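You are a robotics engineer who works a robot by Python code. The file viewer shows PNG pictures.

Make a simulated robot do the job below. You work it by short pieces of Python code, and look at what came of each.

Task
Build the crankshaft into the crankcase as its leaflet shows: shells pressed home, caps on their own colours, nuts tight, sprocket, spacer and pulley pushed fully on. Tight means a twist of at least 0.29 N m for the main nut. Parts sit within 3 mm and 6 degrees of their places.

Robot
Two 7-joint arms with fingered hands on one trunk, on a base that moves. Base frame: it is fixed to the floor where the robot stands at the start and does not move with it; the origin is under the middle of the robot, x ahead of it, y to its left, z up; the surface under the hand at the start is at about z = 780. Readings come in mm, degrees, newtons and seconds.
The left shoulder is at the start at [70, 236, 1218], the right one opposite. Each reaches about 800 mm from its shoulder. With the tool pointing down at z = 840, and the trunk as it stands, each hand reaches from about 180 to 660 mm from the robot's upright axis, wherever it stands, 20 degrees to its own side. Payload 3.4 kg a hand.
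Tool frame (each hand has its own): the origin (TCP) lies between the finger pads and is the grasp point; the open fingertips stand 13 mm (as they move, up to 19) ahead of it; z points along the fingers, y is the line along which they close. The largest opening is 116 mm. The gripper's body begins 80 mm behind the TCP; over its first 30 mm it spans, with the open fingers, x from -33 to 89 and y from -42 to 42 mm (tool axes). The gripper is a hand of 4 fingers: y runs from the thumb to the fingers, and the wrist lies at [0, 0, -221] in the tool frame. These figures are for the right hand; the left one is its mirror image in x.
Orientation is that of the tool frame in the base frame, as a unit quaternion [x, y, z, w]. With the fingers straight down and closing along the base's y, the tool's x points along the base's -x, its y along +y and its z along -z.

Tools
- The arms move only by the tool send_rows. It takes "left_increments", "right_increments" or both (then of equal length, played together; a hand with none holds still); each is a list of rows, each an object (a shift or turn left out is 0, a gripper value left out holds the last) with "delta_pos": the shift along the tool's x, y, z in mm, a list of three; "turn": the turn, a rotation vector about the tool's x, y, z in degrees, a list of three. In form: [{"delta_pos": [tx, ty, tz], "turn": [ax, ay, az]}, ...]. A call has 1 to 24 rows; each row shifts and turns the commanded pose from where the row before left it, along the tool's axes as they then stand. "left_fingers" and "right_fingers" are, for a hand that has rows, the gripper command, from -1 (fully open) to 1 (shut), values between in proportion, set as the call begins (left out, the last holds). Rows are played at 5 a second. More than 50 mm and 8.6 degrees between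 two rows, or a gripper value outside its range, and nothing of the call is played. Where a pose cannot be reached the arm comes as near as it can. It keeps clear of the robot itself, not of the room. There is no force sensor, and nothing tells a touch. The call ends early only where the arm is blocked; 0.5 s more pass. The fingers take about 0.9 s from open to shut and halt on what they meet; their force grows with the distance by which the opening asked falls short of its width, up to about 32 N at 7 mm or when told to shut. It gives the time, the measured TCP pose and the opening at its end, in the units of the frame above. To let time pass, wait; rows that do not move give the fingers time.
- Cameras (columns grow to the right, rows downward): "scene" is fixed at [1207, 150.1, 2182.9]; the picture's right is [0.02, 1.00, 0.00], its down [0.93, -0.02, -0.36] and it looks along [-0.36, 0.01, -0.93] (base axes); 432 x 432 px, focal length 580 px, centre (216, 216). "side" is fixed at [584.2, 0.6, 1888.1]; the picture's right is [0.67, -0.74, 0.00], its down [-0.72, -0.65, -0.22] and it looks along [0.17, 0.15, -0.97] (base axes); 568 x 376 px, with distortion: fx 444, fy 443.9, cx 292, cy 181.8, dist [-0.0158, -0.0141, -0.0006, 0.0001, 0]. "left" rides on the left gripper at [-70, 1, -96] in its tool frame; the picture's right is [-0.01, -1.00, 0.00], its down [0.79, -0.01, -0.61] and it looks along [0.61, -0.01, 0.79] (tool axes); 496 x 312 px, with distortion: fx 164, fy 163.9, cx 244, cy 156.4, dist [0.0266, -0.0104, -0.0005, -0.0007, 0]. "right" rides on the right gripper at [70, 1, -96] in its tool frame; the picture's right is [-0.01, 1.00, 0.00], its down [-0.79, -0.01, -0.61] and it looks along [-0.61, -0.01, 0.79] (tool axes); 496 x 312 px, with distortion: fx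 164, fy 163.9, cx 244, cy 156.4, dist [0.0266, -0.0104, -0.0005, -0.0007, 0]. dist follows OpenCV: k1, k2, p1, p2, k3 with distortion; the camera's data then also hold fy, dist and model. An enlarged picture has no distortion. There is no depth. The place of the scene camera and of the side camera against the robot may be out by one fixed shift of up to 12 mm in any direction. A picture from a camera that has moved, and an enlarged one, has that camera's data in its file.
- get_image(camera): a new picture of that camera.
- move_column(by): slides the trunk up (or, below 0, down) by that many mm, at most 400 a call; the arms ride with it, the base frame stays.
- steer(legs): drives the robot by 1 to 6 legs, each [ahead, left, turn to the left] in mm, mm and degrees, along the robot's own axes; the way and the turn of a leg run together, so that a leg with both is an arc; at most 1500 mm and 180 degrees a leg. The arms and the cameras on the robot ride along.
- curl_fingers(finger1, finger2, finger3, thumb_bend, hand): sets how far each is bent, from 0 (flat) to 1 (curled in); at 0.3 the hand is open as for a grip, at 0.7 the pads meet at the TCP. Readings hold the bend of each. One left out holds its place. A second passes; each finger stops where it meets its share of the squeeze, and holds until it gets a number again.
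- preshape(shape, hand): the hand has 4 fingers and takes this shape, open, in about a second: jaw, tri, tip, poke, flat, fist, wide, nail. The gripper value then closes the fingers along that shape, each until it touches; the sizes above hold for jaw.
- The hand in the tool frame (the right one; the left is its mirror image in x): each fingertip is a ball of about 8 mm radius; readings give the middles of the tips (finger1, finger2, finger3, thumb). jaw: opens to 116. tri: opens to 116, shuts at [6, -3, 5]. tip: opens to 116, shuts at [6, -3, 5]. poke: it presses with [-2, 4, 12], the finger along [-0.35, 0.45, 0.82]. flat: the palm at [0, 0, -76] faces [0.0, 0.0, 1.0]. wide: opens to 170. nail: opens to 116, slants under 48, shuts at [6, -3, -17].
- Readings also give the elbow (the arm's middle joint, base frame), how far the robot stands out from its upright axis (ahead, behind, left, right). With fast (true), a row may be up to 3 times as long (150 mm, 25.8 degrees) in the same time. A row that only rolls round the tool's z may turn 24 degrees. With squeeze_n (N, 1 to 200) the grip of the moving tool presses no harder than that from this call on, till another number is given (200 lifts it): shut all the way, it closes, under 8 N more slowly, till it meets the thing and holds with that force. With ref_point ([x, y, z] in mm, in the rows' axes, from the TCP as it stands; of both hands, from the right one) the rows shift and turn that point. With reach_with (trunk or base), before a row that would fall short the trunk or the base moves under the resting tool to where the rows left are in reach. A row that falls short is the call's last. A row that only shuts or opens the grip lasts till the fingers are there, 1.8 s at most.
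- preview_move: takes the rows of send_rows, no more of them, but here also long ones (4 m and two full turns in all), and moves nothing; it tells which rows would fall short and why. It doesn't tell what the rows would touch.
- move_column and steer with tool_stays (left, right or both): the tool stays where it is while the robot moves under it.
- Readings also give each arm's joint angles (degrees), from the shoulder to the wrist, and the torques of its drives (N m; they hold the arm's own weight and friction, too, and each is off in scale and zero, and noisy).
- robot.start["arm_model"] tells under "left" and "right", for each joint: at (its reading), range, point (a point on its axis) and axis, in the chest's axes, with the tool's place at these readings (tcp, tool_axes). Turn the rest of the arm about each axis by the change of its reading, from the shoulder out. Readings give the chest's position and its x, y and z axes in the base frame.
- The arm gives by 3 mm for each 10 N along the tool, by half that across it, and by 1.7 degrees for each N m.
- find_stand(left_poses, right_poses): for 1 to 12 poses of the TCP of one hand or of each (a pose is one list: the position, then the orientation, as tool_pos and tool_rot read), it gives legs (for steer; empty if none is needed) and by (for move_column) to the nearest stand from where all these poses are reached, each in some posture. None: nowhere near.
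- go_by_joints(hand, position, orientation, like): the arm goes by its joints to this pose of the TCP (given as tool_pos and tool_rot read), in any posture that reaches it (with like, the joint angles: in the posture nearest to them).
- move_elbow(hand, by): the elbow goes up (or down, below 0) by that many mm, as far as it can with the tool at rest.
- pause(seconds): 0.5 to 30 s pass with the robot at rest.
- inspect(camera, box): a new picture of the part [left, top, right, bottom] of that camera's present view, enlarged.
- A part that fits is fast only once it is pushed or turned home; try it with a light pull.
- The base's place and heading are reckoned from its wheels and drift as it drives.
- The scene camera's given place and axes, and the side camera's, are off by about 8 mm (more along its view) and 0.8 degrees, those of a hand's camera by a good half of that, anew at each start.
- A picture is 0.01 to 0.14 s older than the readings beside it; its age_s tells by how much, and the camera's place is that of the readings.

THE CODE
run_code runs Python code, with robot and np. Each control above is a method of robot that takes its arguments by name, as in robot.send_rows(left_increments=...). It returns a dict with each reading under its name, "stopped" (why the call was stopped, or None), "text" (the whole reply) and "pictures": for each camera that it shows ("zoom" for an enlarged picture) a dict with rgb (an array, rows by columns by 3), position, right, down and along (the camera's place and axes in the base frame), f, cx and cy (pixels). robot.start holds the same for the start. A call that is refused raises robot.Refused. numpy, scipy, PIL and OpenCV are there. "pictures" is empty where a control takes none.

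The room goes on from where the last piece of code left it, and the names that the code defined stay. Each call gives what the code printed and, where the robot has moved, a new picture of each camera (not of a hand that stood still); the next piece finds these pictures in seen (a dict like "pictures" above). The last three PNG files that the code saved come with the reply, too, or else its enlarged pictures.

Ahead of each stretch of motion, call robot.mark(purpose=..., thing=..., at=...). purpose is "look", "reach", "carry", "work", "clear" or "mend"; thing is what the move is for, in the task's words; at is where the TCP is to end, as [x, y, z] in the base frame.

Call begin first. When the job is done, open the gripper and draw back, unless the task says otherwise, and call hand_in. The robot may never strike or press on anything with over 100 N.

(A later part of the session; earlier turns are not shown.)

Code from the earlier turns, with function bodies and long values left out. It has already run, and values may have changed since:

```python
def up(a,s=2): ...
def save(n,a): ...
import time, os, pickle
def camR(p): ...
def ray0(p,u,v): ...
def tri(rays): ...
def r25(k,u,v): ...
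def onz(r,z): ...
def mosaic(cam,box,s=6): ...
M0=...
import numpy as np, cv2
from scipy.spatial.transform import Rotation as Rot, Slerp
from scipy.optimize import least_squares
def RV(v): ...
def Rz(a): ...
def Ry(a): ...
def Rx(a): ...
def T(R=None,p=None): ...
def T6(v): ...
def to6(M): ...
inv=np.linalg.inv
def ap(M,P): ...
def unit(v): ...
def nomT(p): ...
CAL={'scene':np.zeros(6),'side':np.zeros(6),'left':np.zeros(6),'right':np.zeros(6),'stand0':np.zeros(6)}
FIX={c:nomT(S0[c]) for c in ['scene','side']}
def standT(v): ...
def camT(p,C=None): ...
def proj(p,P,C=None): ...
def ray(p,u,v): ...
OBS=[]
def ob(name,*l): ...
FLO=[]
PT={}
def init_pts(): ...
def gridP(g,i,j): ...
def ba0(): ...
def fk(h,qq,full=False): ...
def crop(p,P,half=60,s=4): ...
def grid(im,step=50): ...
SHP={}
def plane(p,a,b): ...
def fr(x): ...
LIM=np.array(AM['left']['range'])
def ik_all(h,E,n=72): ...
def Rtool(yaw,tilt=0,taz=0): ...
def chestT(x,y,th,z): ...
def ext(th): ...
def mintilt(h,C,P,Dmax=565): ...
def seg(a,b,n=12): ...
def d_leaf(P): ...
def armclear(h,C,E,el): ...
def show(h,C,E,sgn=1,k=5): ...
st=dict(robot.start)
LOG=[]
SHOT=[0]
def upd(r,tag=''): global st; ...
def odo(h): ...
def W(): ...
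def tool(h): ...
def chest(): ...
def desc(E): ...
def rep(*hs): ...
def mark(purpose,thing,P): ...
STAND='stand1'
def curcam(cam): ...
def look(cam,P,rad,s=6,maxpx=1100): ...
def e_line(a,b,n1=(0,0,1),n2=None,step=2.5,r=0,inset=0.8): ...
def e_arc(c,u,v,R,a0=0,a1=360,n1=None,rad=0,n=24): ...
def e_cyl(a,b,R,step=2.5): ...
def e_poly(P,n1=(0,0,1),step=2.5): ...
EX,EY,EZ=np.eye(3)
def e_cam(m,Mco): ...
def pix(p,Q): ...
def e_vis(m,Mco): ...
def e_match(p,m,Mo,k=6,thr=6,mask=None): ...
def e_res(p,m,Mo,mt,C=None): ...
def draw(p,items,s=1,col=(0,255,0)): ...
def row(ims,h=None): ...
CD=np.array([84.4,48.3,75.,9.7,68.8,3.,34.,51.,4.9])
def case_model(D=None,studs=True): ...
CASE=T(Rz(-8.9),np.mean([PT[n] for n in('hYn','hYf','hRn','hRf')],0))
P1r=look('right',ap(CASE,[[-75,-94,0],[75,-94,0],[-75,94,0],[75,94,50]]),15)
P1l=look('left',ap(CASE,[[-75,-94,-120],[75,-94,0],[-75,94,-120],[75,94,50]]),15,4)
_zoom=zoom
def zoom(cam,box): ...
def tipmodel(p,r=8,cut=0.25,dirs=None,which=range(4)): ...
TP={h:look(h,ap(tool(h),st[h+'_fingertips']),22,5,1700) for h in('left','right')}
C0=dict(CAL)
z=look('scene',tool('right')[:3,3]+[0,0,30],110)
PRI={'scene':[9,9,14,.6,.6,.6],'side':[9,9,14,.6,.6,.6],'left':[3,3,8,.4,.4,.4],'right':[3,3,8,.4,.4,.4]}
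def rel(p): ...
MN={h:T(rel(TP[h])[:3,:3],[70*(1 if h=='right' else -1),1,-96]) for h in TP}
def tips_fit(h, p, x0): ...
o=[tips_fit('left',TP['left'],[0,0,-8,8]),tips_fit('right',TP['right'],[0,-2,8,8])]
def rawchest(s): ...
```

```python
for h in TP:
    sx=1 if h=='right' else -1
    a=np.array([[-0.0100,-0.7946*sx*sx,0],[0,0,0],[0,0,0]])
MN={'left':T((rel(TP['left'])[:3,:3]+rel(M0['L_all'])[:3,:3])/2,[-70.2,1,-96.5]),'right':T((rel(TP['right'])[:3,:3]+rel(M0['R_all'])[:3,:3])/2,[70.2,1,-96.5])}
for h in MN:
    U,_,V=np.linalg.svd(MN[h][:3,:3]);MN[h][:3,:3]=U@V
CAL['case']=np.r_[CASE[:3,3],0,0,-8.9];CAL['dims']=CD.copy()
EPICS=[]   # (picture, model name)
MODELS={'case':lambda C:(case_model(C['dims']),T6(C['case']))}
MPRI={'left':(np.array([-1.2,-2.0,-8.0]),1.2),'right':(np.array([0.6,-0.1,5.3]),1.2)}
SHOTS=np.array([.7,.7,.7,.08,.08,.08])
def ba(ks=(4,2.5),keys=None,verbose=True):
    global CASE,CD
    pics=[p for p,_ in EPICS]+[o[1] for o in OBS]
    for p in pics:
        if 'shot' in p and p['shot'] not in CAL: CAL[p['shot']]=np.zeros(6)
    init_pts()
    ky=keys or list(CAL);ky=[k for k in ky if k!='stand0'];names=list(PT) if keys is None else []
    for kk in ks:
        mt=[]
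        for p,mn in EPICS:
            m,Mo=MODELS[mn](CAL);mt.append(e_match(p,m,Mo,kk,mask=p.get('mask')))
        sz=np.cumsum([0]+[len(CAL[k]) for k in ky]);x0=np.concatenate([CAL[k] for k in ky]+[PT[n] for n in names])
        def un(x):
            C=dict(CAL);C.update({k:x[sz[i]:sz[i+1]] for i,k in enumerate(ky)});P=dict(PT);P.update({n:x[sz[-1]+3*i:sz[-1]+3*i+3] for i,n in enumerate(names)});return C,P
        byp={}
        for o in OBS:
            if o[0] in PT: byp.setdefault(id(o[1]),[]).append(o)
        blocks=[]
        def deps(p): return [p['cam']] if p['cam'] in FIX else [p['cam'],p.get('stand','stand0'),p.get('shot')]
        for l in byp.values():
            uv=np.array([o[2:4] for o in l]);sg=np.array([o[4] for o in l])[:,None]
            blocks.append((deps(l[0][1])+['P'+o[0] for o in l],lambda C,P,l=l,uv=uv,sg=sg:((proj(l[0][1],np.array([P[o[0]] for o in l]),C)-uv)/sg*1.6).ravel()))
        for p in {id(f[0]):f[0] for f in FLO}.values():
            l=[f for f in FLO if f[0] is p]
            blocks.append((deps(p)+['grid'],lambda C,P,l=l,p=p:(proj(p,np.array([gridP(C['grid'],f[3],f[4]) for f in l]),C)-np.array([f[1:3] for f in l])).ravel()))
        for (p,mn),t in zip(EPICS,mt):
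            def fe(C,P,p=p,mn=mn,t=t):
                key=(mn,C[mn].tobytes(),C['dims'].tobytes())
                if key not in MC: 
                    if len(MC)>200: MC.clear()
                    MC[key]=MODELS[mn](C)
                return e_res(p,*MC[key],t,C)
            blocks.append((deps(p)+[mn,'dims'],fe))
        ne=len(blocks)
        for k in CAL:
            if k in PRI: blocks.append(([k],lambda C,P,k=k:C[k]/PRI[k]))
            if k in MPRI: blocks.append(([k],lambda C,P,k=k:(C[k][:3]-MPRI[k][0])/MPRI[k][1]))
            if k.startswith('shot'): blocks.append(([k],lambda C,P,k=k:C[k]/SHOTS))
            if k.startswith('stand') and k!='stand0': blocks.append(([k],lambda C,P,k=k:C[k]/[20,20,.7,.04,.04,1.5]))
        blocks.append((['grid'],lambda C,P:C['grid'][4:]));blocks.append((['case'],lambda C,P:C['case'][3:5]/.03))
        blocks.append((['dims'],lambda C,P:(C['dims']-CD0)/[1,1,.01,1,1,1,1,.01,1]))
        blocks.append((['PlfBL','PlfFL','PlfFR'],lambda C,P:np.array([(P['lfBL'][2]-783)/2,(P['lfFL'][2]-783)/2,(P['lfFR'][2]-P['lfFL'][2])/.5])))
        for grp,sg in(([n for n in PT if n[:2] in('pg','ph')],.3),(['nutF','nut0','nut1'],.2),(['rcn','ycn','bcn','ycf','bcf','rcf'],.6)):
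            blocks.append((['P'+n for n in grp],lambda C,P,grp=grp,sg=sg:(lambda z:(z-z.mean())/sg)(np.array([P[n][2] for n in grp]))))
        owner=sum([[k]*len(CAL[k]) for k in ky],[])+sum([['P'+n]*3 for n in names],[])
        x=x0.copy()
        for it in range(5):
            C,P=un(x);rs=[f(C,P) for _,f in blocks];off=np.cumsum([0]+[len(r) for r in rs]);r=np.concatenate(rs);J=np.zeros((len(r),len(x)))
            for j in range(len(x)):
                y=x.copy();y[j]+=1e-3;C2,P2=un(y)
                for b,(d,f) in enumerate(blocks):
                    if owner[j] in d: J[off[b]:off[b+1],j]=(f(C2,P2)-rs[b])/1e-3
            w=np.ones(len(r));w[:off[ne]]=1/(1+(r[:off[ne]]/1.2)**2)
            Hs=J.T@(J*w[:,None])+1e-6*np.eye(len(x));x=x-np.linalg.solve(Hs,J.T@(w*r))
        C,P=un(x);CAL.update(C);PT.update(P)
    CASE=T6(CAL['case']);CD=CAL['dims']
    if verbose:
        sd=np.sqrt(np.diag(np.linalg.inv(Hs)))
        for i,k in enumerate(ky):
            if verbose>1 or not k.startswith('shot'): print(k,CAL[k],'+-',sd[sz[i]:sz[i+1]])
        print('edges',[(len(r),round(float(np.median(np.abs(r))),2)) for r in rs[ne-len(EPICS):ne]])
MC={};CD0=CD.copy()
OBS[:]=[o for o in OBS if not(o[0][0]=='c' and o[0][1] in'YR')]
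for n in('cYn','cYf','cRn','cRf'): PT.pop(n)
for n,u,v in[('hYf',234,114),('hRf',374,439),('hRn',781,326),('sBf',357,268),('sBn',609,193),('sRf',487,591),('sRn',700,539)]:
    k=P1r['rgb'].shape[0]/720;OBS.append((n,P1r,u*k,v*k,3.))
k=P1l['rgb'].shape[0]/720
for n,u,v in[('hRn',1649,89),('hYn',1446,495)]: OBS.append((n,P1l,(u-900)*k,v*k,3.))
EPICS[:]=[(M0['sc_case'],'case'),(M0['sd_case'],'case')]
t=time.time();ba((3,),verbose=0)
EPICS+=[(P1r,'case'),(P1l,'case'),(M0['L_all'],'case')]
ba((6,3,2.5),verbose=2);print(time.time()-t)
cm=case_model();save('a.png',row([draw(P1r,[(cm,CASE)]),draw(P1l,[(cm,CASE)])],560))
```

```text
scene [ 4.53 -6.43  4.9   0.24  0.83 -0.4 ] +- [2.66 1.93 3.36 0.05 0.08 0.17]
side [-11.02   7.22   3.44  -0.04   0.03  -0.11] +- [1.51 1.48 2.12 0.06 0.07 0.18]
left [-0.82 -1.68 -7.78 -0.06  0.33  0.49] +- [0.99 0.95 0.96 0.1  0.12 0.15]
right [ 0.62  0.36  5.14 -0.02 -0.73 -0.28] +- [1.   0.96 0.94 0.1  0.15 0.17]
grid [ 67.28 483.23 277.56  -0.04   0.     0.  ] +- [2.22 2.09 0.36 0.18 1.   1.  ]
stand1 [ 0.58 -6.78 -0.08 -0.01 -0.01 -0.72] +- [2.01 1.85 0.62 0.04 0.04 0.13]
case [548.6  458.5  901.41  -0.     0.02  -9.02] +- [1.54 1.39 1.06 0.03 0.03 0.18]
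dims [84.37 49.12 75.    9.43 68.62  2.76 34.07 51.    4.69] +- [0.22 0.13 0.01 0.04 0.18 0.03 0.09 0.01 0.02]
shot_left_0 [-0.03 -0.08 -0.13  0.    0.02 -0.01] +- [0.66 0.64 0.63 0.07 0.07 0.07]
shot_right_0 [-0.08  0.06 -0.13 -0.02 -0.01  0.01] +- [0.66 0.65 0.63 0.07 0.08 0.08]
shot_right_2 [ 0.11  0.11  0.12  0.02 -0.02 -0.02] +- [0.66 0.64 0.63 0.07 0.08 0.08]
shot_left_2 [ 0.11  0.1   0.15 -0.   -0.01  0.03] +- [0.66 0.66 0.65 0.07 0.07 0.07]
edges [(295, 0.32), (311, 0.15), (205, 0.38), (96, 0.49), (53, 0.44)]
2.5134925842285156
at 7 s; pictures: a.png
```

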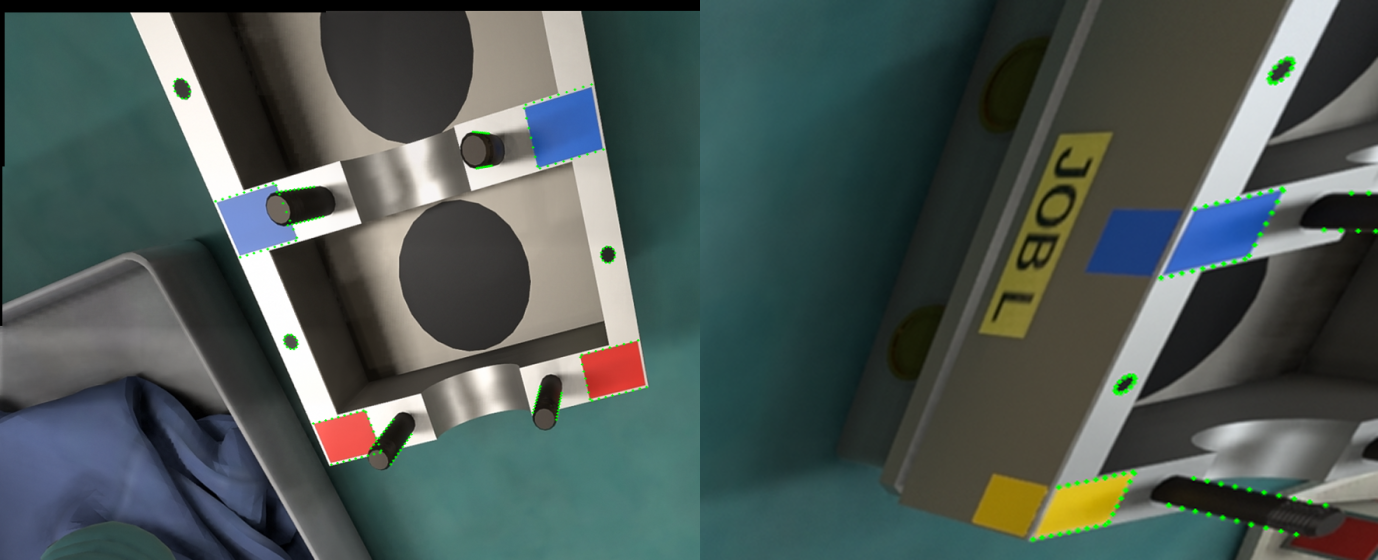

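```python
CMD={h:odo(h) for h in('left','right')}   # commanded poses, odometry frame
def cmd(h): return W()@CMD[h]
def dense(E0,wps,v=40,w=7,sm=2.0):
    """wps: poses or (pose, mm per row[, deg per row]); returns poses for the rows"""
    P=[E0[:3,3]];Q=[Rot.from_matrix(E0[:3,:3]).as_quat()];t=[0.]
    for x in wps:
        E,vv,ww=(x+(w,))[:3] if isinstance(x,tuple) else (x,v,w)
        q_=Rot.from_matrix(E[:3,:3]).as_quat();q_*=np.sign(q_@Q[-1]) or 1
        a=2*np.degrees(np.arccos(min(1,q_@Q[-1])));t.append(t[-1]+max(np.linalg.norm(E[:3,3]-P[-1])/vv,a/ww,1e-3));P.append(E[:3,3]);Q.append(q_)
    return np.array(t),np.array(P),Slerp(t,Rot.from_quat(Q))
def nrows(d,sm): return int(np.ceil(d[0][-1]+sm-1e-6))
def sample(d,sm,n):
    t,P,sl=d;tt=np.arange(1,n+1)*(t[-1]+sm)/n;out=[]
    for x in tt:
        s=np.clip(x-np.linspace(0,sm,21),0,t[-1]);p=np.array([np.interp(s,t,P[:,i]).mean() for i in range(3)]);out.append(T(sl(s).mean().as_matrix(),p))
    return out
def incs(E0,poses):
    out=[]
    for E in poses:
        d=to6(inv(E0)@E);out.append({'delta_pos':[float(x) for x in d[:3]],'turn':[float(x) for x in d[3:]]});E0=E
    return out
def jac(h,qq):
    E,p,a=fk(h,qq,True);return E,np.r_[np.cross(a,E[:3,3]-p).T,a.T*300],p
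def simq(h,poses,q0=None,C=None):
    qq=np.array(st[h+'_joint angles'] if q0 is None else q0,float);C=chest() if C is None else C;out=[]
    for E in poses:
        G=inv(C)@E
        for it in range(12):
            F,J,p=jac(h,qq);e=np.r_[G[:3,3]-F[:3,3],Rot.from_matrix(G[:3,:3]@F[:3,:3].T).as_rotvec()*300]
            free=np.ones(7,bool)
            for _ in range(3):
                Jf=J*free;dq=np.degrees(Jf.T@np.linalg.solve(Jf@Jf.T+25*np.eye(6),e));dq*=min(1,5/max(1e-9,np.abs(dq).max()))
                bad=((qq+dq<LIM[:,0])|(qq+dq>LIM[:,1]))&free
                if not bad.any(): break
                free&=~bad
            qq=np.clip(qq+dq,LIM[:,0],LIM[:,1])
        F,J,p=jac(h,qq);out.append((qq.copy(),ap(C,p[3]),np.linalg.norm(G[:3,3]-F[:3,3]),armclear(h,C,E,p[3])))
    return out
def plan(paths,v=40,w=7,sm=2.0,n=None):
    ds={h:dense(cmd(h),wp,v,w) for h,wp in paths.items()};n=n or max(nrows(d,sm) for d in ds.values())
    return {h:sample(d,sm,n) for h,d in ds.items()}
def check(paths,every=3,**kw):
    pl=plan(paths,**kw)
    for h,ps in pl.items():
        s=simq(h,ps);print(h,len(ps),'rows; min leaf',round(min(x[3] for x in s)),'max err',round(max(x[2] for x in s),1))
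        for i in list(range(every-1,len(ps)-1,every))+[len(ps)-1]: print('  ',i,np.round(s[i][0]).astype(int),np.round(s[i][1]),round(s[i][3]))
        inc=incs(cmd(h),ps)
        print('  preview:',robot.preview_move(**{h+'_increments':inc if len(inc)<=24 else incs(cmd(h),[ps[i] for i in np.linspace(0,len(ps)-1,24).astype(int)])})['text'].split('\n')[0])
def play(pl,fingers=None,squeeze=None,tag='',**kw):
    n=len(next(iter(pl.values())));k=int(np.ceil(n/24));cuts=np.linspace(0,n,k+1).round().astype(int)
    for a,b in zip(cuts[:-1],cuts[1:]):
        args=dict(kw)
        for h,ps in pl.items():
            args[h+'_increments']=incs(cmd(h),ps[a:b])
            if fingers and h in fingers: args[h+'_fingers']=float(fingers[h])
        if squeeze: args['squeeze_n']=squeeze
        r=upd(robot.send_rows(**args),tag)
        for h,ps in pl.items(): CMD[h]=inv(W())@ps[b-1]
        LOG[-1][2]['cmd']={h:CMD[h].copy() for h in CMD}
        if r.get('stopped') or 'short' in r['text']:
            print(r['text'][:500])
            for h in pl: CMD[h]=odo(h)
            return r
    return r
def go(h,wps,f=None,squeeze=None,**kw): return play(plan({h:wps},**kw),None if f is None else {h:f},squeeze)
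def gv(wd): return float(np.clip(1-2*wd/116,-1,1))
def lag(h): return to6(inv(CMD[h])@odo(h))
def PE(P,yaw,t=0,az=0): return T(Rtool(yaw,t,az),P)
path=[PE((760,330,1080),172),PE((840,0,1020),188)]
check({'right':path})
```

```text
right 20 rows; min leaf 213 max err 0.0
   2 [  70   44  -54   95 -104  112  130] [ 636.  222. 1259.] 224
   5 [  61   64  -51  101 -100  105  114] [ 667.  130. 1265.] 226
   8 [ 53  80 -50  99 -95  94  94] [ 671.   56. 1291.] 249
   11 [ 45 101 -56 101 -85  78  75] [ 651.  -14. 1347.] 224
   14 [ 45 116 -72 101 -75  65  52] [ 616.  -59. 1391.] 217
   17 [ 50 123 -87  92 -67  58  26] [ 594.  -83. 1398.] 236
   19 [ 52 123 -92  88 -65  58  17] [ 591.  -88. 1393.] 243
  preview: every row is in reach
at 7 s; pictures: scene, side
```

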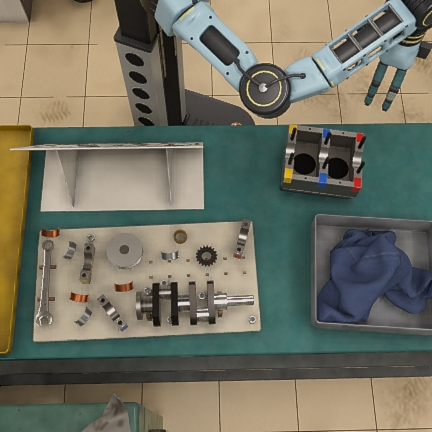

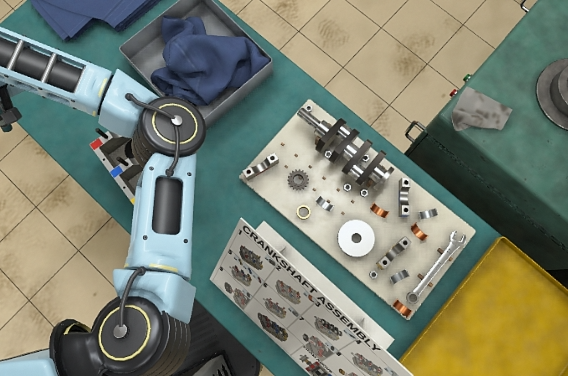

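```python
mark('reach','copper bearing shell',(848,-38,812))
r=go('right',path,gv(34));rep('right');print(lag('right'),st['right_fingertips'],st['right_bend'])
```

```text
right [ 842.55   -2.83 1019.  ] yaw 188.0 tilt 0.4 az 173 w 34.1 q [ 66 124 -97  87 -74  65  19] elbow [ 583. -104. 1365.] leaf 246 t 12.4 chest z 1317.3
[ 3.16 -2.13  1.   -0.39 -0.1  -0.04] [[19.9, 25.2, 5.0], [-18.9, 25.4, 5.8], [-19.1, -25.0, 3.6], [19.4, -25.1, 5.0]] [0.58, 0.58, 0.58, 0.58]
at 12 s; pictures: scene, right, side
```

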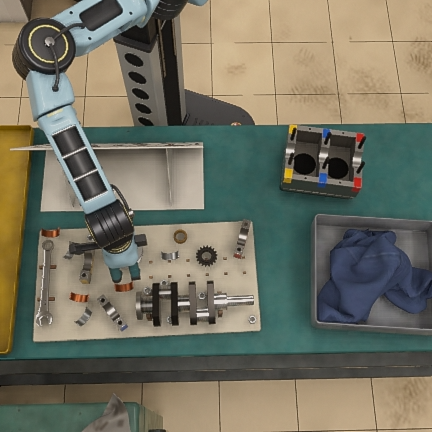

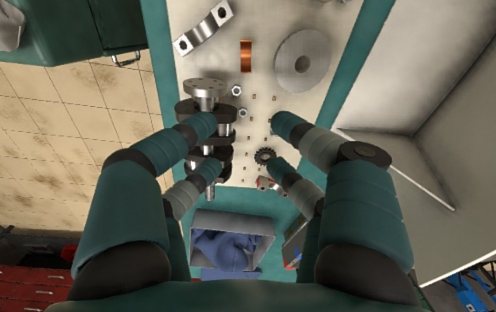

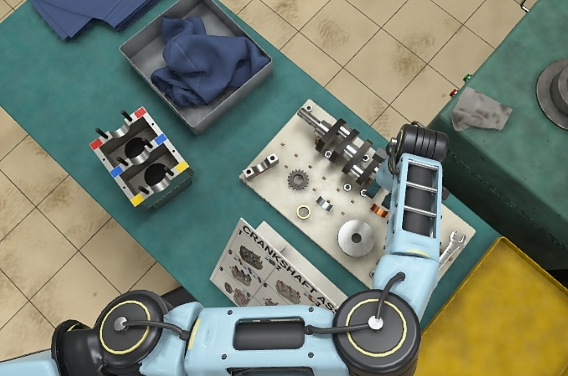

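```python
def shell_model(D=(22.45,20.45,9.,85.5)):
    Ro,Ri,hw,ha=D;l=[]
    for s in(-1,1):
        for R,rad in((Ro,1),(Ri,-1)): l.append(e_arc([0,s*hw,0],-EZ,EX,R,-ha+3,ha-3,n1=s*EY,rad=rad,n=24))
        a=np.radians(ha)*s;d=np.array([np.sin(a),0,-np.cos(a)]);nn=s*np.array([np.cos(a),0,np.sin(a)])
        for R,rad in((Ro,1),(Ri,-1)): l.append(e_line(R*d-hw*EY,R*d+hw*EY,nn,rad*d,step=2))
        for y in(-1,1): l.append(e_line(Ri*d+y*hw*EY,Ro*d+y*hw*EY,nn,y*EY,inset=.7))
    return np.vstack(l)
def cap_model(D=(46.5,10,35.5,34.05,5.6,22.6),top=True,bot=True):
    hl,hw,H,sx,hr,R=D;l=[]
    for s in(-1,1):
        for y in(-1,1):
            if bot: l.append(e_line([s*R,y*hw,0],[s*hl,y*hw,0],-EZ,y*EY,step=1e9,inset=1)[:0]);l.append(np.c_[np.linspace([s*(R+1),y*hw,0],[s*(hl-1),y*hw,0],9),np.tile(np.r_[EX,-EZ,y*EY,0],(9,1))])
            l.append(np.c_[np.linspace([s*hl,y*hw,2],[s*hl,y*hw,H-2],10),np.tile(np.r_[EZ,s*EX,y*EY,0],(10,1))])
            if top: l.append(np.c_[np.linspace([s*2,y*hw,H],[s*(hl-1),y*hw,H],14),np.tile(np.r_[EX,EZ,y*EY,0],(14,1))])
        for z,nz,on in((0,-EZ,bot),(H,EZ,top)):
            if on:
                l.append(np.c_[np.linspace([s*hl,-hw+1,z],[s*hl,hw-1,z],8),np.tile(np.r_[EY,nz,s*EX,0],(8,1))])
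                l.append(e_arc([s*sx,0,z],EX,EY,hr,n1=nz,n=20))
        l.append(e_arc([0,s*hw,0],EZ,EX,R,-85,85,n1=s*EY,rad=0,n=20))
    return np.vstack(l)
def nut_model(D=(8.5,8.4,4.6)):
    af,H,hr=D;l=[];rc=af/np.cos(np.pi/6)
    for i in range(6):
        a=np.radians(60*i);n=np.array([np.cos(a),np.sin(a),0]);t=np.array([-n[1],n[0],0])
        for z,nz in((H,EZ),(0,-EZ)): l.append(np.c_[np.linspace(n*af-t*rc*.3+z*EZ,n*af+t*rc*.3+z*EZ,4),np.tile(np.r_[t,nz,n,0],(4,1))])
    l.append(e_arc([0,0,H],EX,EY,hr,n1=EZ,n=16));l.append(e_arc([0,0,0],EX,EY,hr,n1=-EZ,n=16));return np.vstack(l)
def ring_model(D,bottom=True):
    Ro,Ri,H=D[:3];l=[e_arc([0,0,H],EX,EY,Ro,n1=EZ,rad=1,n=48),e_arc([0,0,H],EX,EY,Ri,n1=EZ,n=32)]
    if bottom: l+=[e_arc([0,0,0],EX,EY,Ro,n1=-EZ,rad=1,n=48),e_arc([0,0,0],EX,EY,Ri,n1=-EZ,n=32)]
    return np.vstack(l)
def fit(mf,M,pics,free=(1,1,1,1,1,1),D=None,Dfree=None,ks=(8,5,3),prior=None,mask=None,thr=6,world=False,quiet=False):
    """pose change is taken in the object's axes (world=True: in the world's, about the object's origin)"""
    free=np.array(free,bool);D=None if D is None else np.array(D,float);Df=np.zeros(0,bool) if D is None else np.array(Dfree if Dfree is not None else [0]*len(D),bool)
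    m0=mf if not callable(mf) else (mf() if D is None else mf(D))
    def un(x):
        v=np.zeros(6);v[free]=x[:free.sum()];Mo=T(RV(v[3:])@M[:3,:3],M[:3,3]+v[:3]) if world else M@T6(v)
        if Df.any(): d=D.copy();d[Df]=x[free.sum():];return Mo,mf(d),d
        return Mo,m0,D
    x=np.r_[np.zeros(free.sum()),D[Df] if D is not None else []]
    for k in ks:
        Mo,m,_=un(x);mt=[e_match(p,m,Mo,k*p.get('ks',1),thr,mask or p.get('mask')) for p in pics]
        def f(x):
            Mo,m,_=un(x);r=[e_res(p,m,Mo,t)/p.get('ks',1) for p,t in zip(pics,mt)]
            return np.concatenate(r+([x[:free.sum()]/np.array(prior)[free]] if prior is not None else []))
        s=least_squares(f,x,loss='cauchy',f_scale=max(.7,k/4));x=s.x
    Mo,m,d=un(x);sd=np.sqrt(np.diag(np.linalg.pinv(s.jac.T@s.jac)))
    if not quiet: print('  fit',x,'sd',sd,'n',[len(t[0]) for t in mt],'med',[round(float(np.median(np.abs(e_res(p,m,Mo,t)))),2) if len(t[0]) else None for p,t in zip(pics,mt)])
    return (Mo,d) if Df.any() else Mo
T0=[M0['sc_tray'],M0['sd_tray']]
OBJ={}
for k,(P,yaw) in SHP.items(): OBJ[k]=fit(shell_model,T(Rz(yaw),P+[1,-.5,2.5]),T0,ks=(5,3,2))
for k,a,b in(('ycap','ycn','ycf'),('bcap','bcn','bcf'),('rcap','rcn','rcf')):
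    d=PT[b]-PT[a];OBJ[k],dd=fit(cap_model,T(Rz(np.degrees(np.arctan2(d[1],d[0])))@Rx(180),(PT[a]+PT[b])/2),T0,D=(46.5,10,35.5,34.05,5.6,22.6),Dfree=[1]*6,ks=(6,4,2))
OBJ['pul'],dd=fit(ring_model,T(None,PT['pul']-[0,0,21]),T0,(1,1,1,0,0,0),D=(44,12,21),Dfree=[1,1,1])
OBJ['spa'],dd=fit(ring_model,T(None,PT['spa']-[0,0,11]),T0,(1,1,1,0,0,0),D=(16.5,12.5,11),Dfree=[1,1,1],ks=(5,3,2))
for k in OBJ: print(k,to6(OBJ[k]))
P2=look('right',[(913,-63,820),(757,-40,810),(860,20,800)],60,6,1400)
its=[(shell_model(),OBJ['cu3']),(cap_model(),OBJ['bcap']),(ring_model((44,12,21)),OBJ['pul'])]
save('a.png',draw(P2,its))
its=[(shell_model(),OBJ[k]) for k in SHP]+[(cap_model(),OBJ[k]) for k in('ycap','bcap','rcap')]
save('b.png',draw(M0['sc_tray'],its)[80:760,100:750])
```

```text
fit [ 0.37  0.94  0.11  1.11  0.52 -1.3 ] sd [0.11 0.28 0.31 0.82 1.24 0.48] n [82, 71] med [0.51, 0.41]
  fit [ 1.18  2.02  0.1   0.31 -1.07 -0.16] sd [0.09 0.13 0.22 0.46 1.01 0.23] n [109, 114] med [0.48, 0.5]
  fit [ 1.2   1.68 -0.62 -0.56  0.12  0.13] sd [0.08 0.13 0.21 0.46 1.29 0.21] n [114, 115] med [0.27, 0.5]
  fit [-0.59  1.76  0.95 -1.19 -3.03 -1.22] sd [0.09 0.16 0.36 0.59 1.36 0.24] n [81, 88] med [0.45, 0.37]
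  fit [-0.5  -0.32 -0.12  1.18 -2.06  0.39] sd [0.11 0.16 0.28 0.59 0.97 0.25] n [75, 85] med [0.53, 0.31]
  fit [ 1.16  1.32 -0.31 -0.87  1.96  0.46] sd [0.08 0.12 0.26 0.49 1.57 0.23] n [108, 106] med [0.31, 0.67]
  fit [ 0.05  0.19  0.56  0.78  0.73  0.14 46.09  9.82 34.42 34.14  5.46 22.28] sd [0.07 0.07 0.29 0.29 0.27 0.09 0.1  0.07 0.7  0.1  0.07 0.23] n [159, 169] med [0.47, 0.42]
  fit [-0.01  0.33  0.62  0.33  0.04 -0.02 46.01  9.96 36.5  34.13  5.46 22.55] sd [0.06 0.06 0.24 0.29 0.23 0.08 0.1  0.06 0.69 0.08 0.06 0.4 ] n [104, 163] med [0.19, 0.3]
  fit [ 0.13 -0.04 -0.09  0.07 -0.02 -0.04 46.05  9.72 36.09 34.06  5.53 22.69] sd [0.09 0.07 0.26 0.33 0.26 0.1  0.09 0.08 0.61 0.1  0.07 0.28] n [103, 144] med [0.3, 0.32]
  fit [-0.19 -0.    2.31 44.08 12.33 18.79] sd [0.06 0.07 0.59 0.07 0.07 0.66] n [82, 94] med [0.53, 0.26]
  fit [-0.41 -0.16 -0.93 16.76 13.19 14.43] sd [0.07 0.07 0.56 0.07 0.06 0.62] n [97, 97] med [0.28, 0.34]
cu1 [ 705.38 -226.69  813.33    0.43    1.29   91.44]
cu2 [ 871.78 -142.98  812.77    1.03   -0.66   82.56]
cu3 [847.06 -37.56 812.98  -0.52  -0.39  98.13]
g1 [ 756.73 -175.42  814.17   -1.71   -2.79  -21.16]
g2 [ 921.22 -132.19  812.88    0.5    -2.36  -35.02]
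g3 [769.35  72.98 813.72  -2.28   0.79  94.5 ]
ycap [ 789.06 -128.8   825.88 -179.06    8.12   -1.19]
bcap [ 912.15  -62.73  825.81 -169.63  -59.24    0.11]
rcap [ 731.96  252.44  826.87 -178.01   26.24    0.02]
pul [755.94 -39.4  793.16   0.     0.     0.  ]
spa [719.11  97.99 789.55   0.     0.     0.  ]
at 12 s; pictures: a.png, b.png
```

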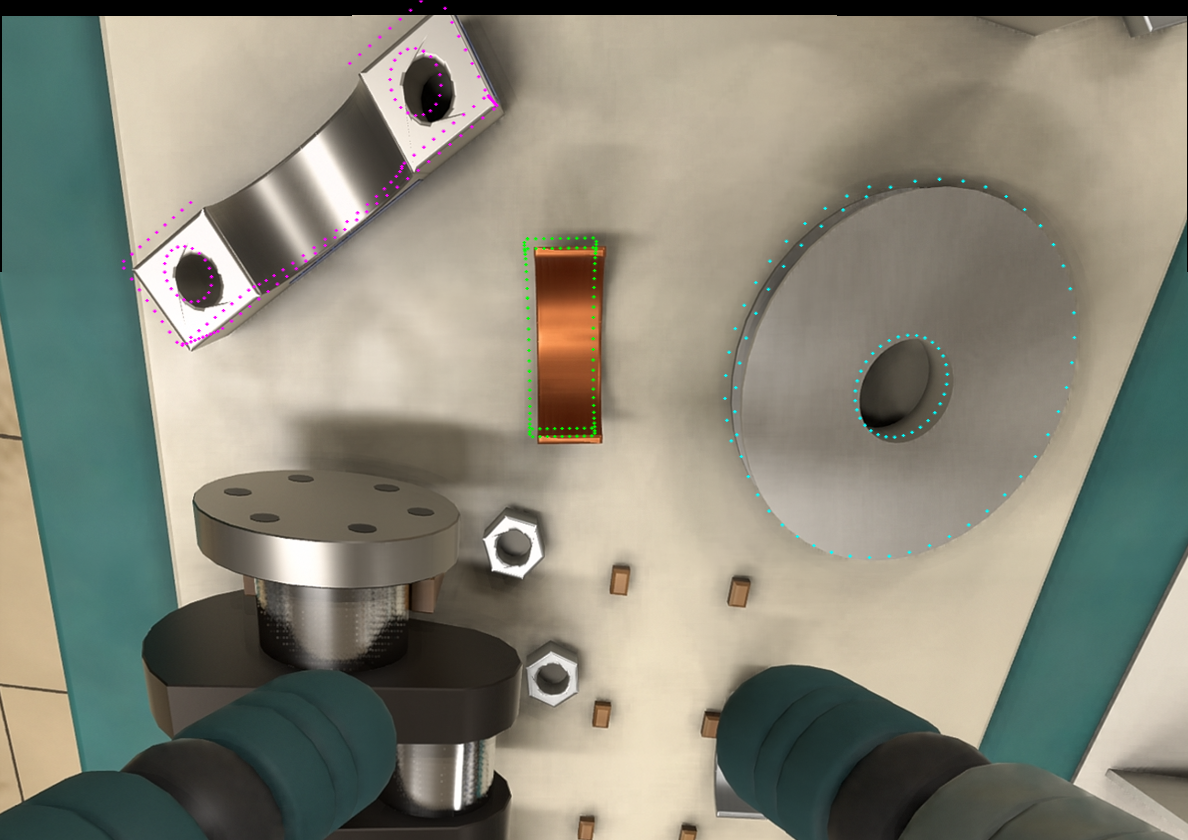

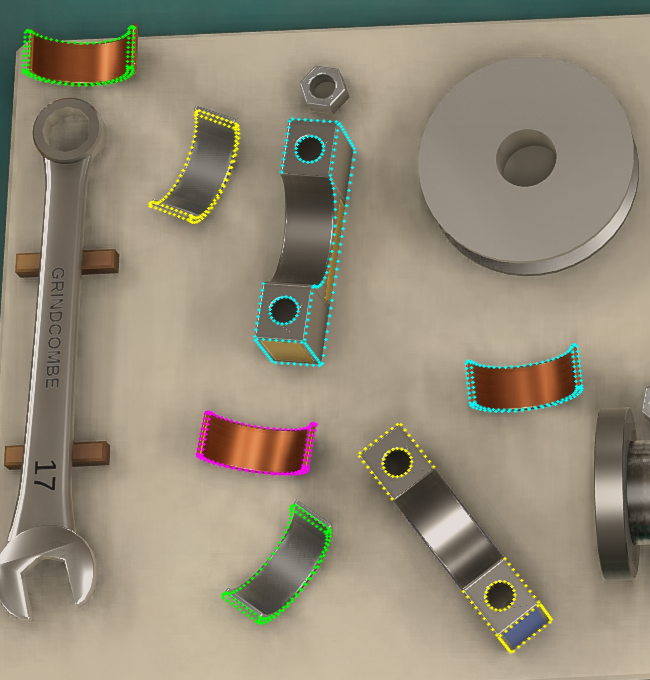

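```python
CAPD=(46.05,9.9,36,34.05,5.5,22.5);cap_m=cap_model(CAPD);sh_m=shell_model()
OB0={}
def addobj(k,m,pics,pri=(5,5,5,.3,.3,3)):
    if k not in MODELS:
        OB0[k]=OBJ[k].copy();CAL[k]=np.zeros(6);PRI[k]=list(pri);MODELS[k]=lambda C,k=k,m=m:(m,OB0[k]@T6(C[k]))
    for p in pics: EPICS.append((p,k))
def sync():
    for k in OB0: OBJ[k]=OB0[k]@T6(CAL[k])
def level(M,flip=False):
    a=np.degrees(np.arctan2(M[1,0],M[0,0]));return T(Rz(a)@(Rx(180) if flip else np.eye(3)),M[:3,3])
for k in('ycap','bcap','rcap'): OBJ[k]=level(OBJ[k],True);addobj(k,cap_model(CAPD,top=False),T0)
OBJ['pul'][2,3]=811.9-21;addobj('pul',ring_model((44.08,12.33,21),False),T0,(5,5,5,.1,.1,.01))
for k in SHP: OBJ[k]=level(OBJ[k]);addobj(k,sh_m,T0,(5,5,5,.3,3,3))
for n,u,v in[('bcf',198,281),('bcn',428,89),('pul',904,389),('nut1',514,546),('pg0',739,592),('ph0',620,580),('ph1',601,714)]: OBS.append((n,P2,u,v,2.))
ba((3,),verbose=0)
for k in('bcap','pul','cu3'): addobj(k,None,[P2])
ba((5,3,2.5),verbose=0);sync()
def calrep(sh=True):
    for k in CAL:
        if k in('left','right','case','dims') or k==STAND or (sh and k.startswith('shot')): print(k,CAL[k])
calrep()
for k in OBJ: print(k,OBJ[k][:3,3],np.degrees(np.arctan2(OBJ[k][1,0],OBJ[k][0,0])).round(1),np.degrees(np.arcsin(OBJ[k][2,:2])))
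print(to6(inv(odo('right'))@nomT(P2)@inv(MN['right'])),to6(inv(CMD['right'])@nomT(P2)@inv(MN['right'])))
its=[(sh_m,OBJ['cu3']),(cap_m,OBJ['bcap']),(ring_model((44,12.3,21)),OBJ['pul'])]
save('a.png',draw(P2,its)[:600])
```

```text
left [-1.36 -1.84 -7.56 -0.07  0.23  0.46]
right [ 0.09  0.41  5.17  0.12 -0.48 -0.04]
stand1 [ 2.99 -5.79 -0.02  0.01  0.   -0.67]
case [548.76 460.08 900.33  -0.    -0.    -9.12]
dims [84.26 49.16 75.    9.02 68.72  2.78 34.1  51.    4.7 ]
shot_left_0 [-0.09  0.08 -0.27 -0.02  0.05  0.02]
shot_right_0 [-0.31 -0.    0.28 -0.02 -0.05 -0.01]
shot_right_2 [ 0.3   0.74 -0.3  -0.04  0.03  0.05]
shot_left_2 [-0.04 -0.13  0.36  0.01 -0.04 -0.01]
shot_right_3 [-0.15 -0.55  0.02  0.07  0.   -0.04]
cu1 [ 703.65 -226.07  812.85] 92.7 [-0.01 -0.09]
cu2 [ 870.85 -142.3   812.38] 82.3 [0.63 0.18]
cu3 [846.46 -36.66 812.61] 97.9 [-1.28 -0.14]
g1 [ 755.52 -174.69  814.6 ] -21.4 [ 1.75 -0.01]
g2 [ 920.45 -131.44  812.66] -35.5 [1.99 0.06]
g3 [768.96  73.8  813.1 ] 93.9 [ 0.74 -0.18]
ycap [ 788.19 -128.04  825.49] -5.3 [ 0.1  -0.13]
bcap [911.41 -62.11 825.27] 38.5 [-0.08 -0.47]
rcap [731.67 253.49 825.54] -16.8 [-0.07  0.11]
pul [755.22 -38.59 790.52] 0.0 [-0.02  0.03]
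spa [719.11  97.99 789.55] 0.0 [0. 0.]
[ 1.15  1.49 -0.99 -0.    0.03 -0.16] [ 4.3  -0.65  0.   -0.39 -0.07 -0.2 ]
at 12 s; pictures: a.png
```

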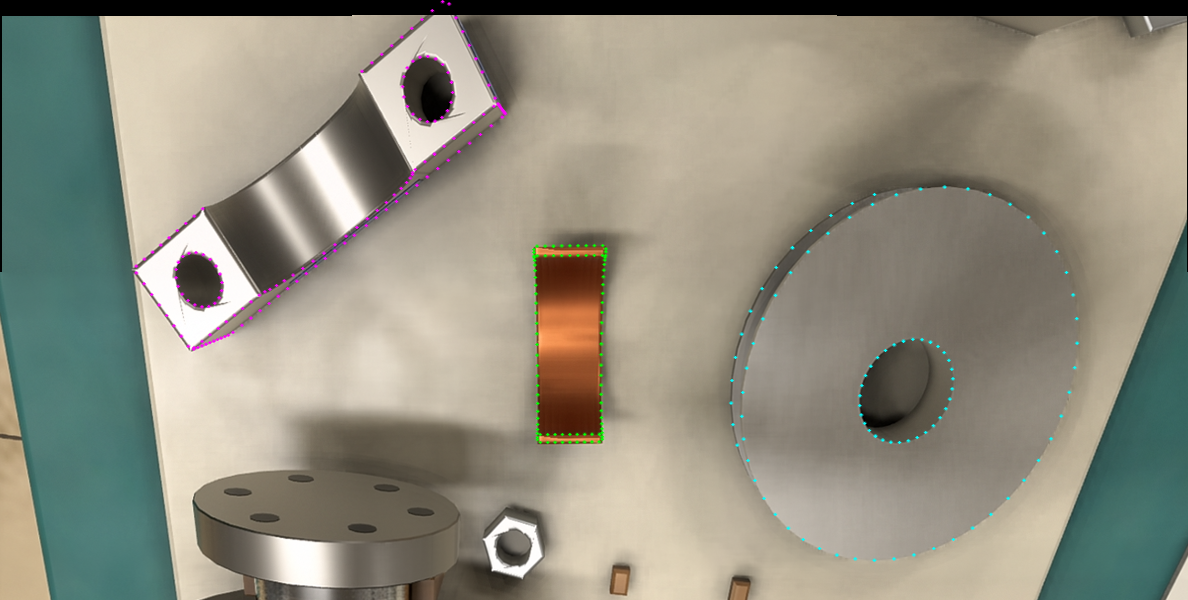

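```python
def web_pts(s,Rc,Rp,thr,ang=45,n=10):
    # outline in (x,z): pin toward s*x
    c=np.array([-Rc*np.cos(np.radians(ang)),Rc*np.sin(np.radians(ang))]);d=c-[thr,0];L_=np.linalg.norm(d)
    b=np.arctan2(d[1],d[0])-np.arccos(Rp/L_);return c,b
def crank_model(D):
    y1,y2,y3,y4,fa,fb,fr,col,ne,rn,rj,rp,thr,Rc,Rp,ang,rcol=D;l=[]
    c,b=web_pts(1,Rc,Rp,thr,ang);tp=np.array([thr+Rp*np.cos(b),Rp*np.sin(b)])
    for s in(-1,1):   # the nose-side throw points to +x
        for y,ny in((y1,-1),(y2,1),(y3,-1),(y4,1)):
            n1=s*ny*EY
            for zz in(-1,1):
                nn=np.array([s*np.cos(b),0,zz*np.sin(b)]);A_=np.array([s*c[0],s*y,zz*c[1]]);B_=np.array([s*tp[0],s*y,zz*tp[1]])
                if zz>0: l.append(np.c_[np.linspace(A_,B_,14)[1:-1],np.tile(np.r_[unit(B_-A_),n1,nn,0],(12,1))])
            l.append(e_arc([0,s*y,0],-s*EX,EZ,Rc,0,ang-3,n1=n1,rad=1,n=8));l.append(e_arc([s*thr,s*y,0],s*EX,EZ,Rp,0,np.degrees(b),n1=n1,rad=1,n=8))
        l.append(e_cyl([s*thr,s*33,0],[s*thr,s*50,0],rp,4));l.append(e_cyl([0,s*75,0],[0,s*92,0],rj,4))
    l.append(e_cyl([0,-9,0],[0,9,0],rj,4));l.append(e_cyl([0,106,0],[0,160,0],rn,4))
    for y,R,ny in((-fa,fr,1),(-fb,fr,-1),(ne,rn,1),(col,rcol,1)): l.append(e_arc([0,y,0],EX,EZ,R,-10,190,n1=ny*EY,rad=1,n=20))
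    return np.vstack(l)
CKD=np.array([13.2,28.7,55,70.6,96.5,108.5,33,100.5,167,11.6,20,18,25,50,24,45,21.])
Mk=T(Rz(1.6),[900.5,108.5,845])
Mk,CKD=fit(crank_model,Mk,T0+[P2],D=CKD,Dfree=[1]*17,ks=(6,4,3,2))
print(to6(Mk),CKD);OBJ['crank']=Mk;ck_m=crank_model(CKD)
save('a.png',row([draw(crop(M0[c],(895,135,840),380,1.15),[(ck_m,Mk)])[y0:y0+600] for c,y0 in(('sc_tray',150),('sd_tray',110))]))
save('b.png',draw(P2,[(ck_m,Mk)],1.6)[700:,150:950])
```

```text
fit [ -0.22   0.4    0.05   0.     0.81   0.08  13.03  29.11  55.13  71.18  97.5  108.2   33.01 100.16 163.51  12.    20.01  16.72  26.89  49.52  24.12  46.78
  19.59] sd [0.05 0.04 0.17 0.08 0.53 0.03 0.05 0.05 0.05 0.05 0.1  0.08 0.18 0.17 0.23 0.08 0.07 0.14 0.14 0.2  0.21 1.06 0.45] n [290, 319, 72] med [0.3, 0.25, 0.53]
[900.27 108.89 845.05  -0.01   0.81   1.68] [ 13.03  29.11  55.13  71.18  97.5  108.2   33.01 100.16 163.51  12.    20.01  16.72  26.89  49.52  24.12  46.78  19.59]
at 12 s; pictures: a.png, b.png
```

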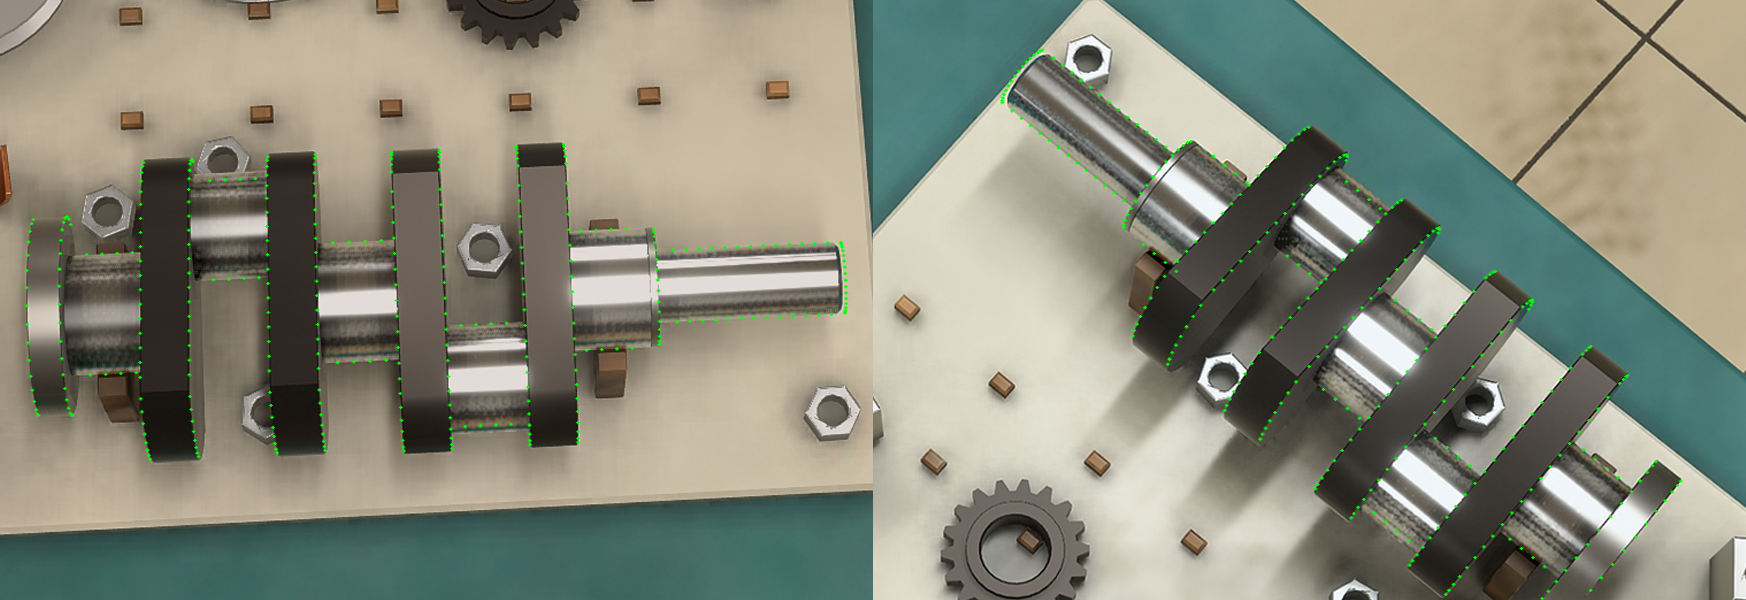

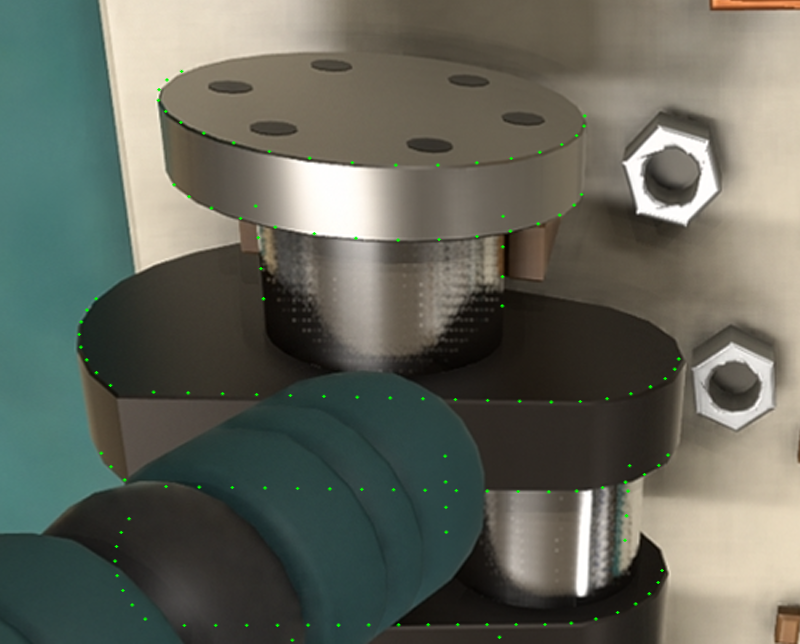

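```python
_cc={}
def vtool(h):
    key=(h,SHOT[0])
    if key not in _cc: _cc[key]=nomT(zoom(h,[240,150,260,163]))@inv(MN[h])
    return _cc[key]
def tool(h): return W()@vtool(h)
def resync(h,g=1.): CMD[h]=CMD[h]@T6(g*to6(inv(CMD[h])@vtool(h)))
def lag(h): return to6(inv(CMD[h])@vtool(h))
def rep(*hs):
    for h in hs or('left','right'):
        e=ap(W(),st[h+'_elbow'])
        print(h,desc(tool(h)),'w',st[h+'_grip_width'],'q',np.round(st[h+'_joint angles']).astype(int),'elbow',np.round(e),'leaf',round(armclear(h,chest(),tool(h),ap(inv(chest()),e))),'lag',lag(h),'t',st['clock'],'cz',st['chest position'][2])
def quick(paths,**kw):
    pl=plan(paths,**kw)
    for h,ps in pl.items():
        s=simq(h,ps);print(h,len(ps),'rows; min leaf',round(min(x[3] for x in s)),'max err',round(max(x[2] for x in s),1),'end',np.round(s[-1][0]).astype(int),np.round(s[-1][1]),'margin',np.round(np.min([np.minimum(x[0]-LIM[:,0],LIM[:,1]-x[0]) for x in s],0)).astype(int))
    return pl
resync('right');resync('left')
G=PE(OBJ['cu3'][:3,3]+[0,-1,-1.5],184.5)
def upz(E,dz,dx=0,dy=0): return T(None,[dx,dy,dz])@E
pl=quick({'right':[upz(G,110,0,-3),(upz(G,30),25)]})
play(pl);rep('right')
P3=look('right',OBJ['cu3'][:3,3],45,5,800)
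save('a.png',draw(P3,[(sh_m,OBJ['cu3'])]))
```

```text
right 8 rows; min leaf 198 max err 0.0 end [  73   96 -146   61  -33   35   -4] [ 653.  -25. 1298.] margin [ 88  24   1  57  90  52 153]
right [845.8  -37.38 837.74] yaw 184.2 tilt 0.3 az -7 w 34.1 q [  74   95 -148   61  -29   34   -6] elbow [ 650.  -22. 1298.] leaf 195 lag [-0.33  0.64  3.37  0.28  0.05  0.28] t 14.7 cz 1318.9
at 15 s; pictures: scene, right, side, a.png
```

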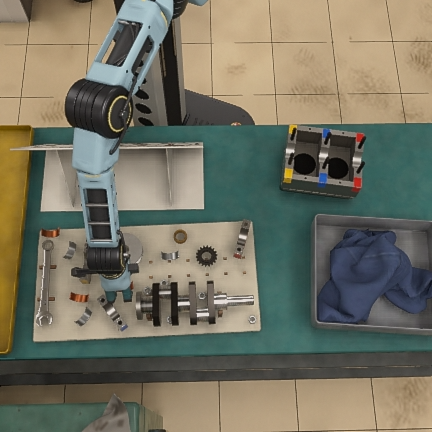

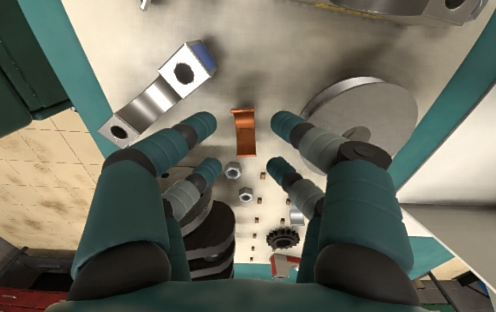

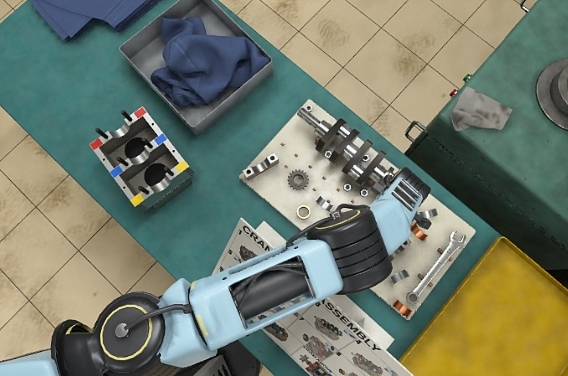

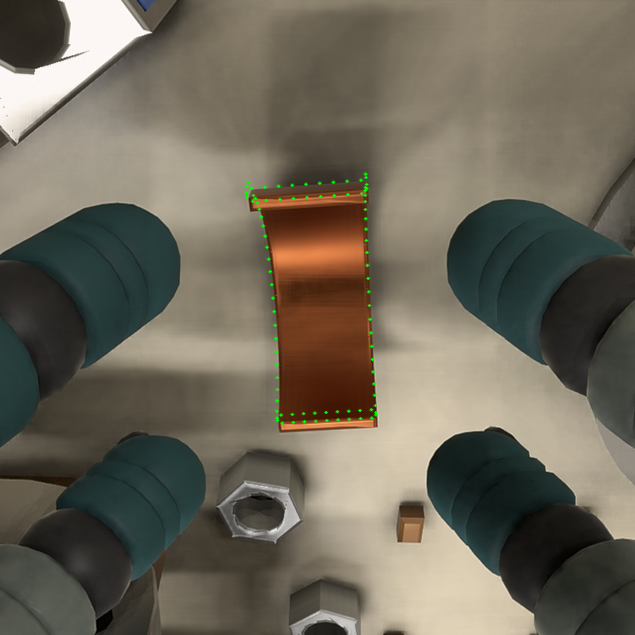

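```python
def handmask(p,Pw):
    # drop model points that fall on the teal hand
    uv=proj(p,Pw).round().astype(int);H,Wd=p['rgb'].shape[:2]
    if '_hm' not in p:
        hsv=cv2.cvtColor(p['rgb'],cv2.COLOR_RGB2HSV);m=((hsv[...,0]>75)&(hsv[...,0]<100)&(hsv[...,1]>70)).astype(np.uint8)
        p['_hm']=cv2.dilate(cv2.morphologyEx(m,cv2.MORPH_OPEN,np.ones((5,5))),np.ones((11,11)))
    return p['_hm'][uv[:,1].clip(0,H-1),uv[:,0].clip(0,Wd-1)]==0
P3b=look('right',[(935,-45,825),(885,-85,825),(846,-37,800),(760,-40,810)],30,5,1400);P3b['mask']=handmask
def shotfit(p,items,ks=(14,8,4,3)):
    # free the shot's pose against known things; returns the correction in the camera's axes
    m=np.vstack([np.c_[ap(M,m[:,:3]),m[:,3:6]@M[:3,:3].T,m[:,6:9]@M[:3,:3].T,m[:,9:12]@M[:3,:3].T,m[:,12]] for m,M in items])
    CAL.setdefault(p['shot'],np.zeros(6));x=CAL[p['shot']].copy()
    for k in ks:
        CAL[p['shot']]=x;mt=e_match(p,m,np.eye(4),k,mask=p.get('mask'))
        def f(y): return np.r_[e_res(p,m,np.eye(4),mt,{**CAL,p['shot']:y}),y/[2,2,2,.3,.3,.3]]
        s=least_squares(f,x,loss='cauchy',f_scale=max(.7,k/4));x=s.x
    CAL[p['shot']]=x;print('shot',x,len(mt[0]),np.median(np.abs(s.fun)).round(2))
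shotfit(P3b,[MODELS[k](CAL) for k in('bcap','cu3','pul')])
for k in('bcap','pul','cu3'): addobj(k,None,[P3b])
ba((4,3),verbose=0);sync();calrep()
print('shell in tool',to6(inv(camT(P3b)@inv(MN['right']@T6(CAL['right'])))@OBJ['cu3']@T(Rx(180))))
save('a.png',draw(P3b,[(sh_m,OBJ['cu3']),(cap_m,OBJ['bcap']),(ring_model((44,12.3,21)),OBJ['pul'])]))
print(st['right_tool_pos'],vtool('right')[:3,3])
```

```text
shot [-1.1  -1.32 -0.87 -0.05  0.27  0.16] 218 0.47
left [-1.47 -1.85 -7.58 -0.05  0.23  0.46]
right [ 0.05  0.13  5.2   0.06 -0.41 -0.  ]
stand1 [ 3.43 -6.1   0.06  0.    0.01 -0.66]
case [548.8  460.15 900.46   0.    -0.    -9.11]
dims [84.22 49.14 75.    9.01 68.68  2.77 34.08 51.    4.69]
shot_left_0 [-0.07  0.1  -0.25 -0.02  0.05  0.03]
shot_right_0 [-0.36 -0.07  0.41 -0.01 -0.06 -0.01]
shot_right_2 [ 0.49  1.   -0.29 -0.01  0.    0.04]
shot_left_2 [-0.1  -0.15  0.34  0.01 -0.05 -0.01]
shot_right_3 [ 0.   -0.22  0.42  0.06 -0.03 -0.05]
shot_right_4 [-0.31 -0.62 -0.54 -0.03  0.07  0.02]
shell in tool [ -2.07  -0.12  24.9   -0.01   0.38 176.42]
[846.7, -28.3, 840.6] [846.69 -28.73 837.83]
at 15 s; pictures: a.png
```

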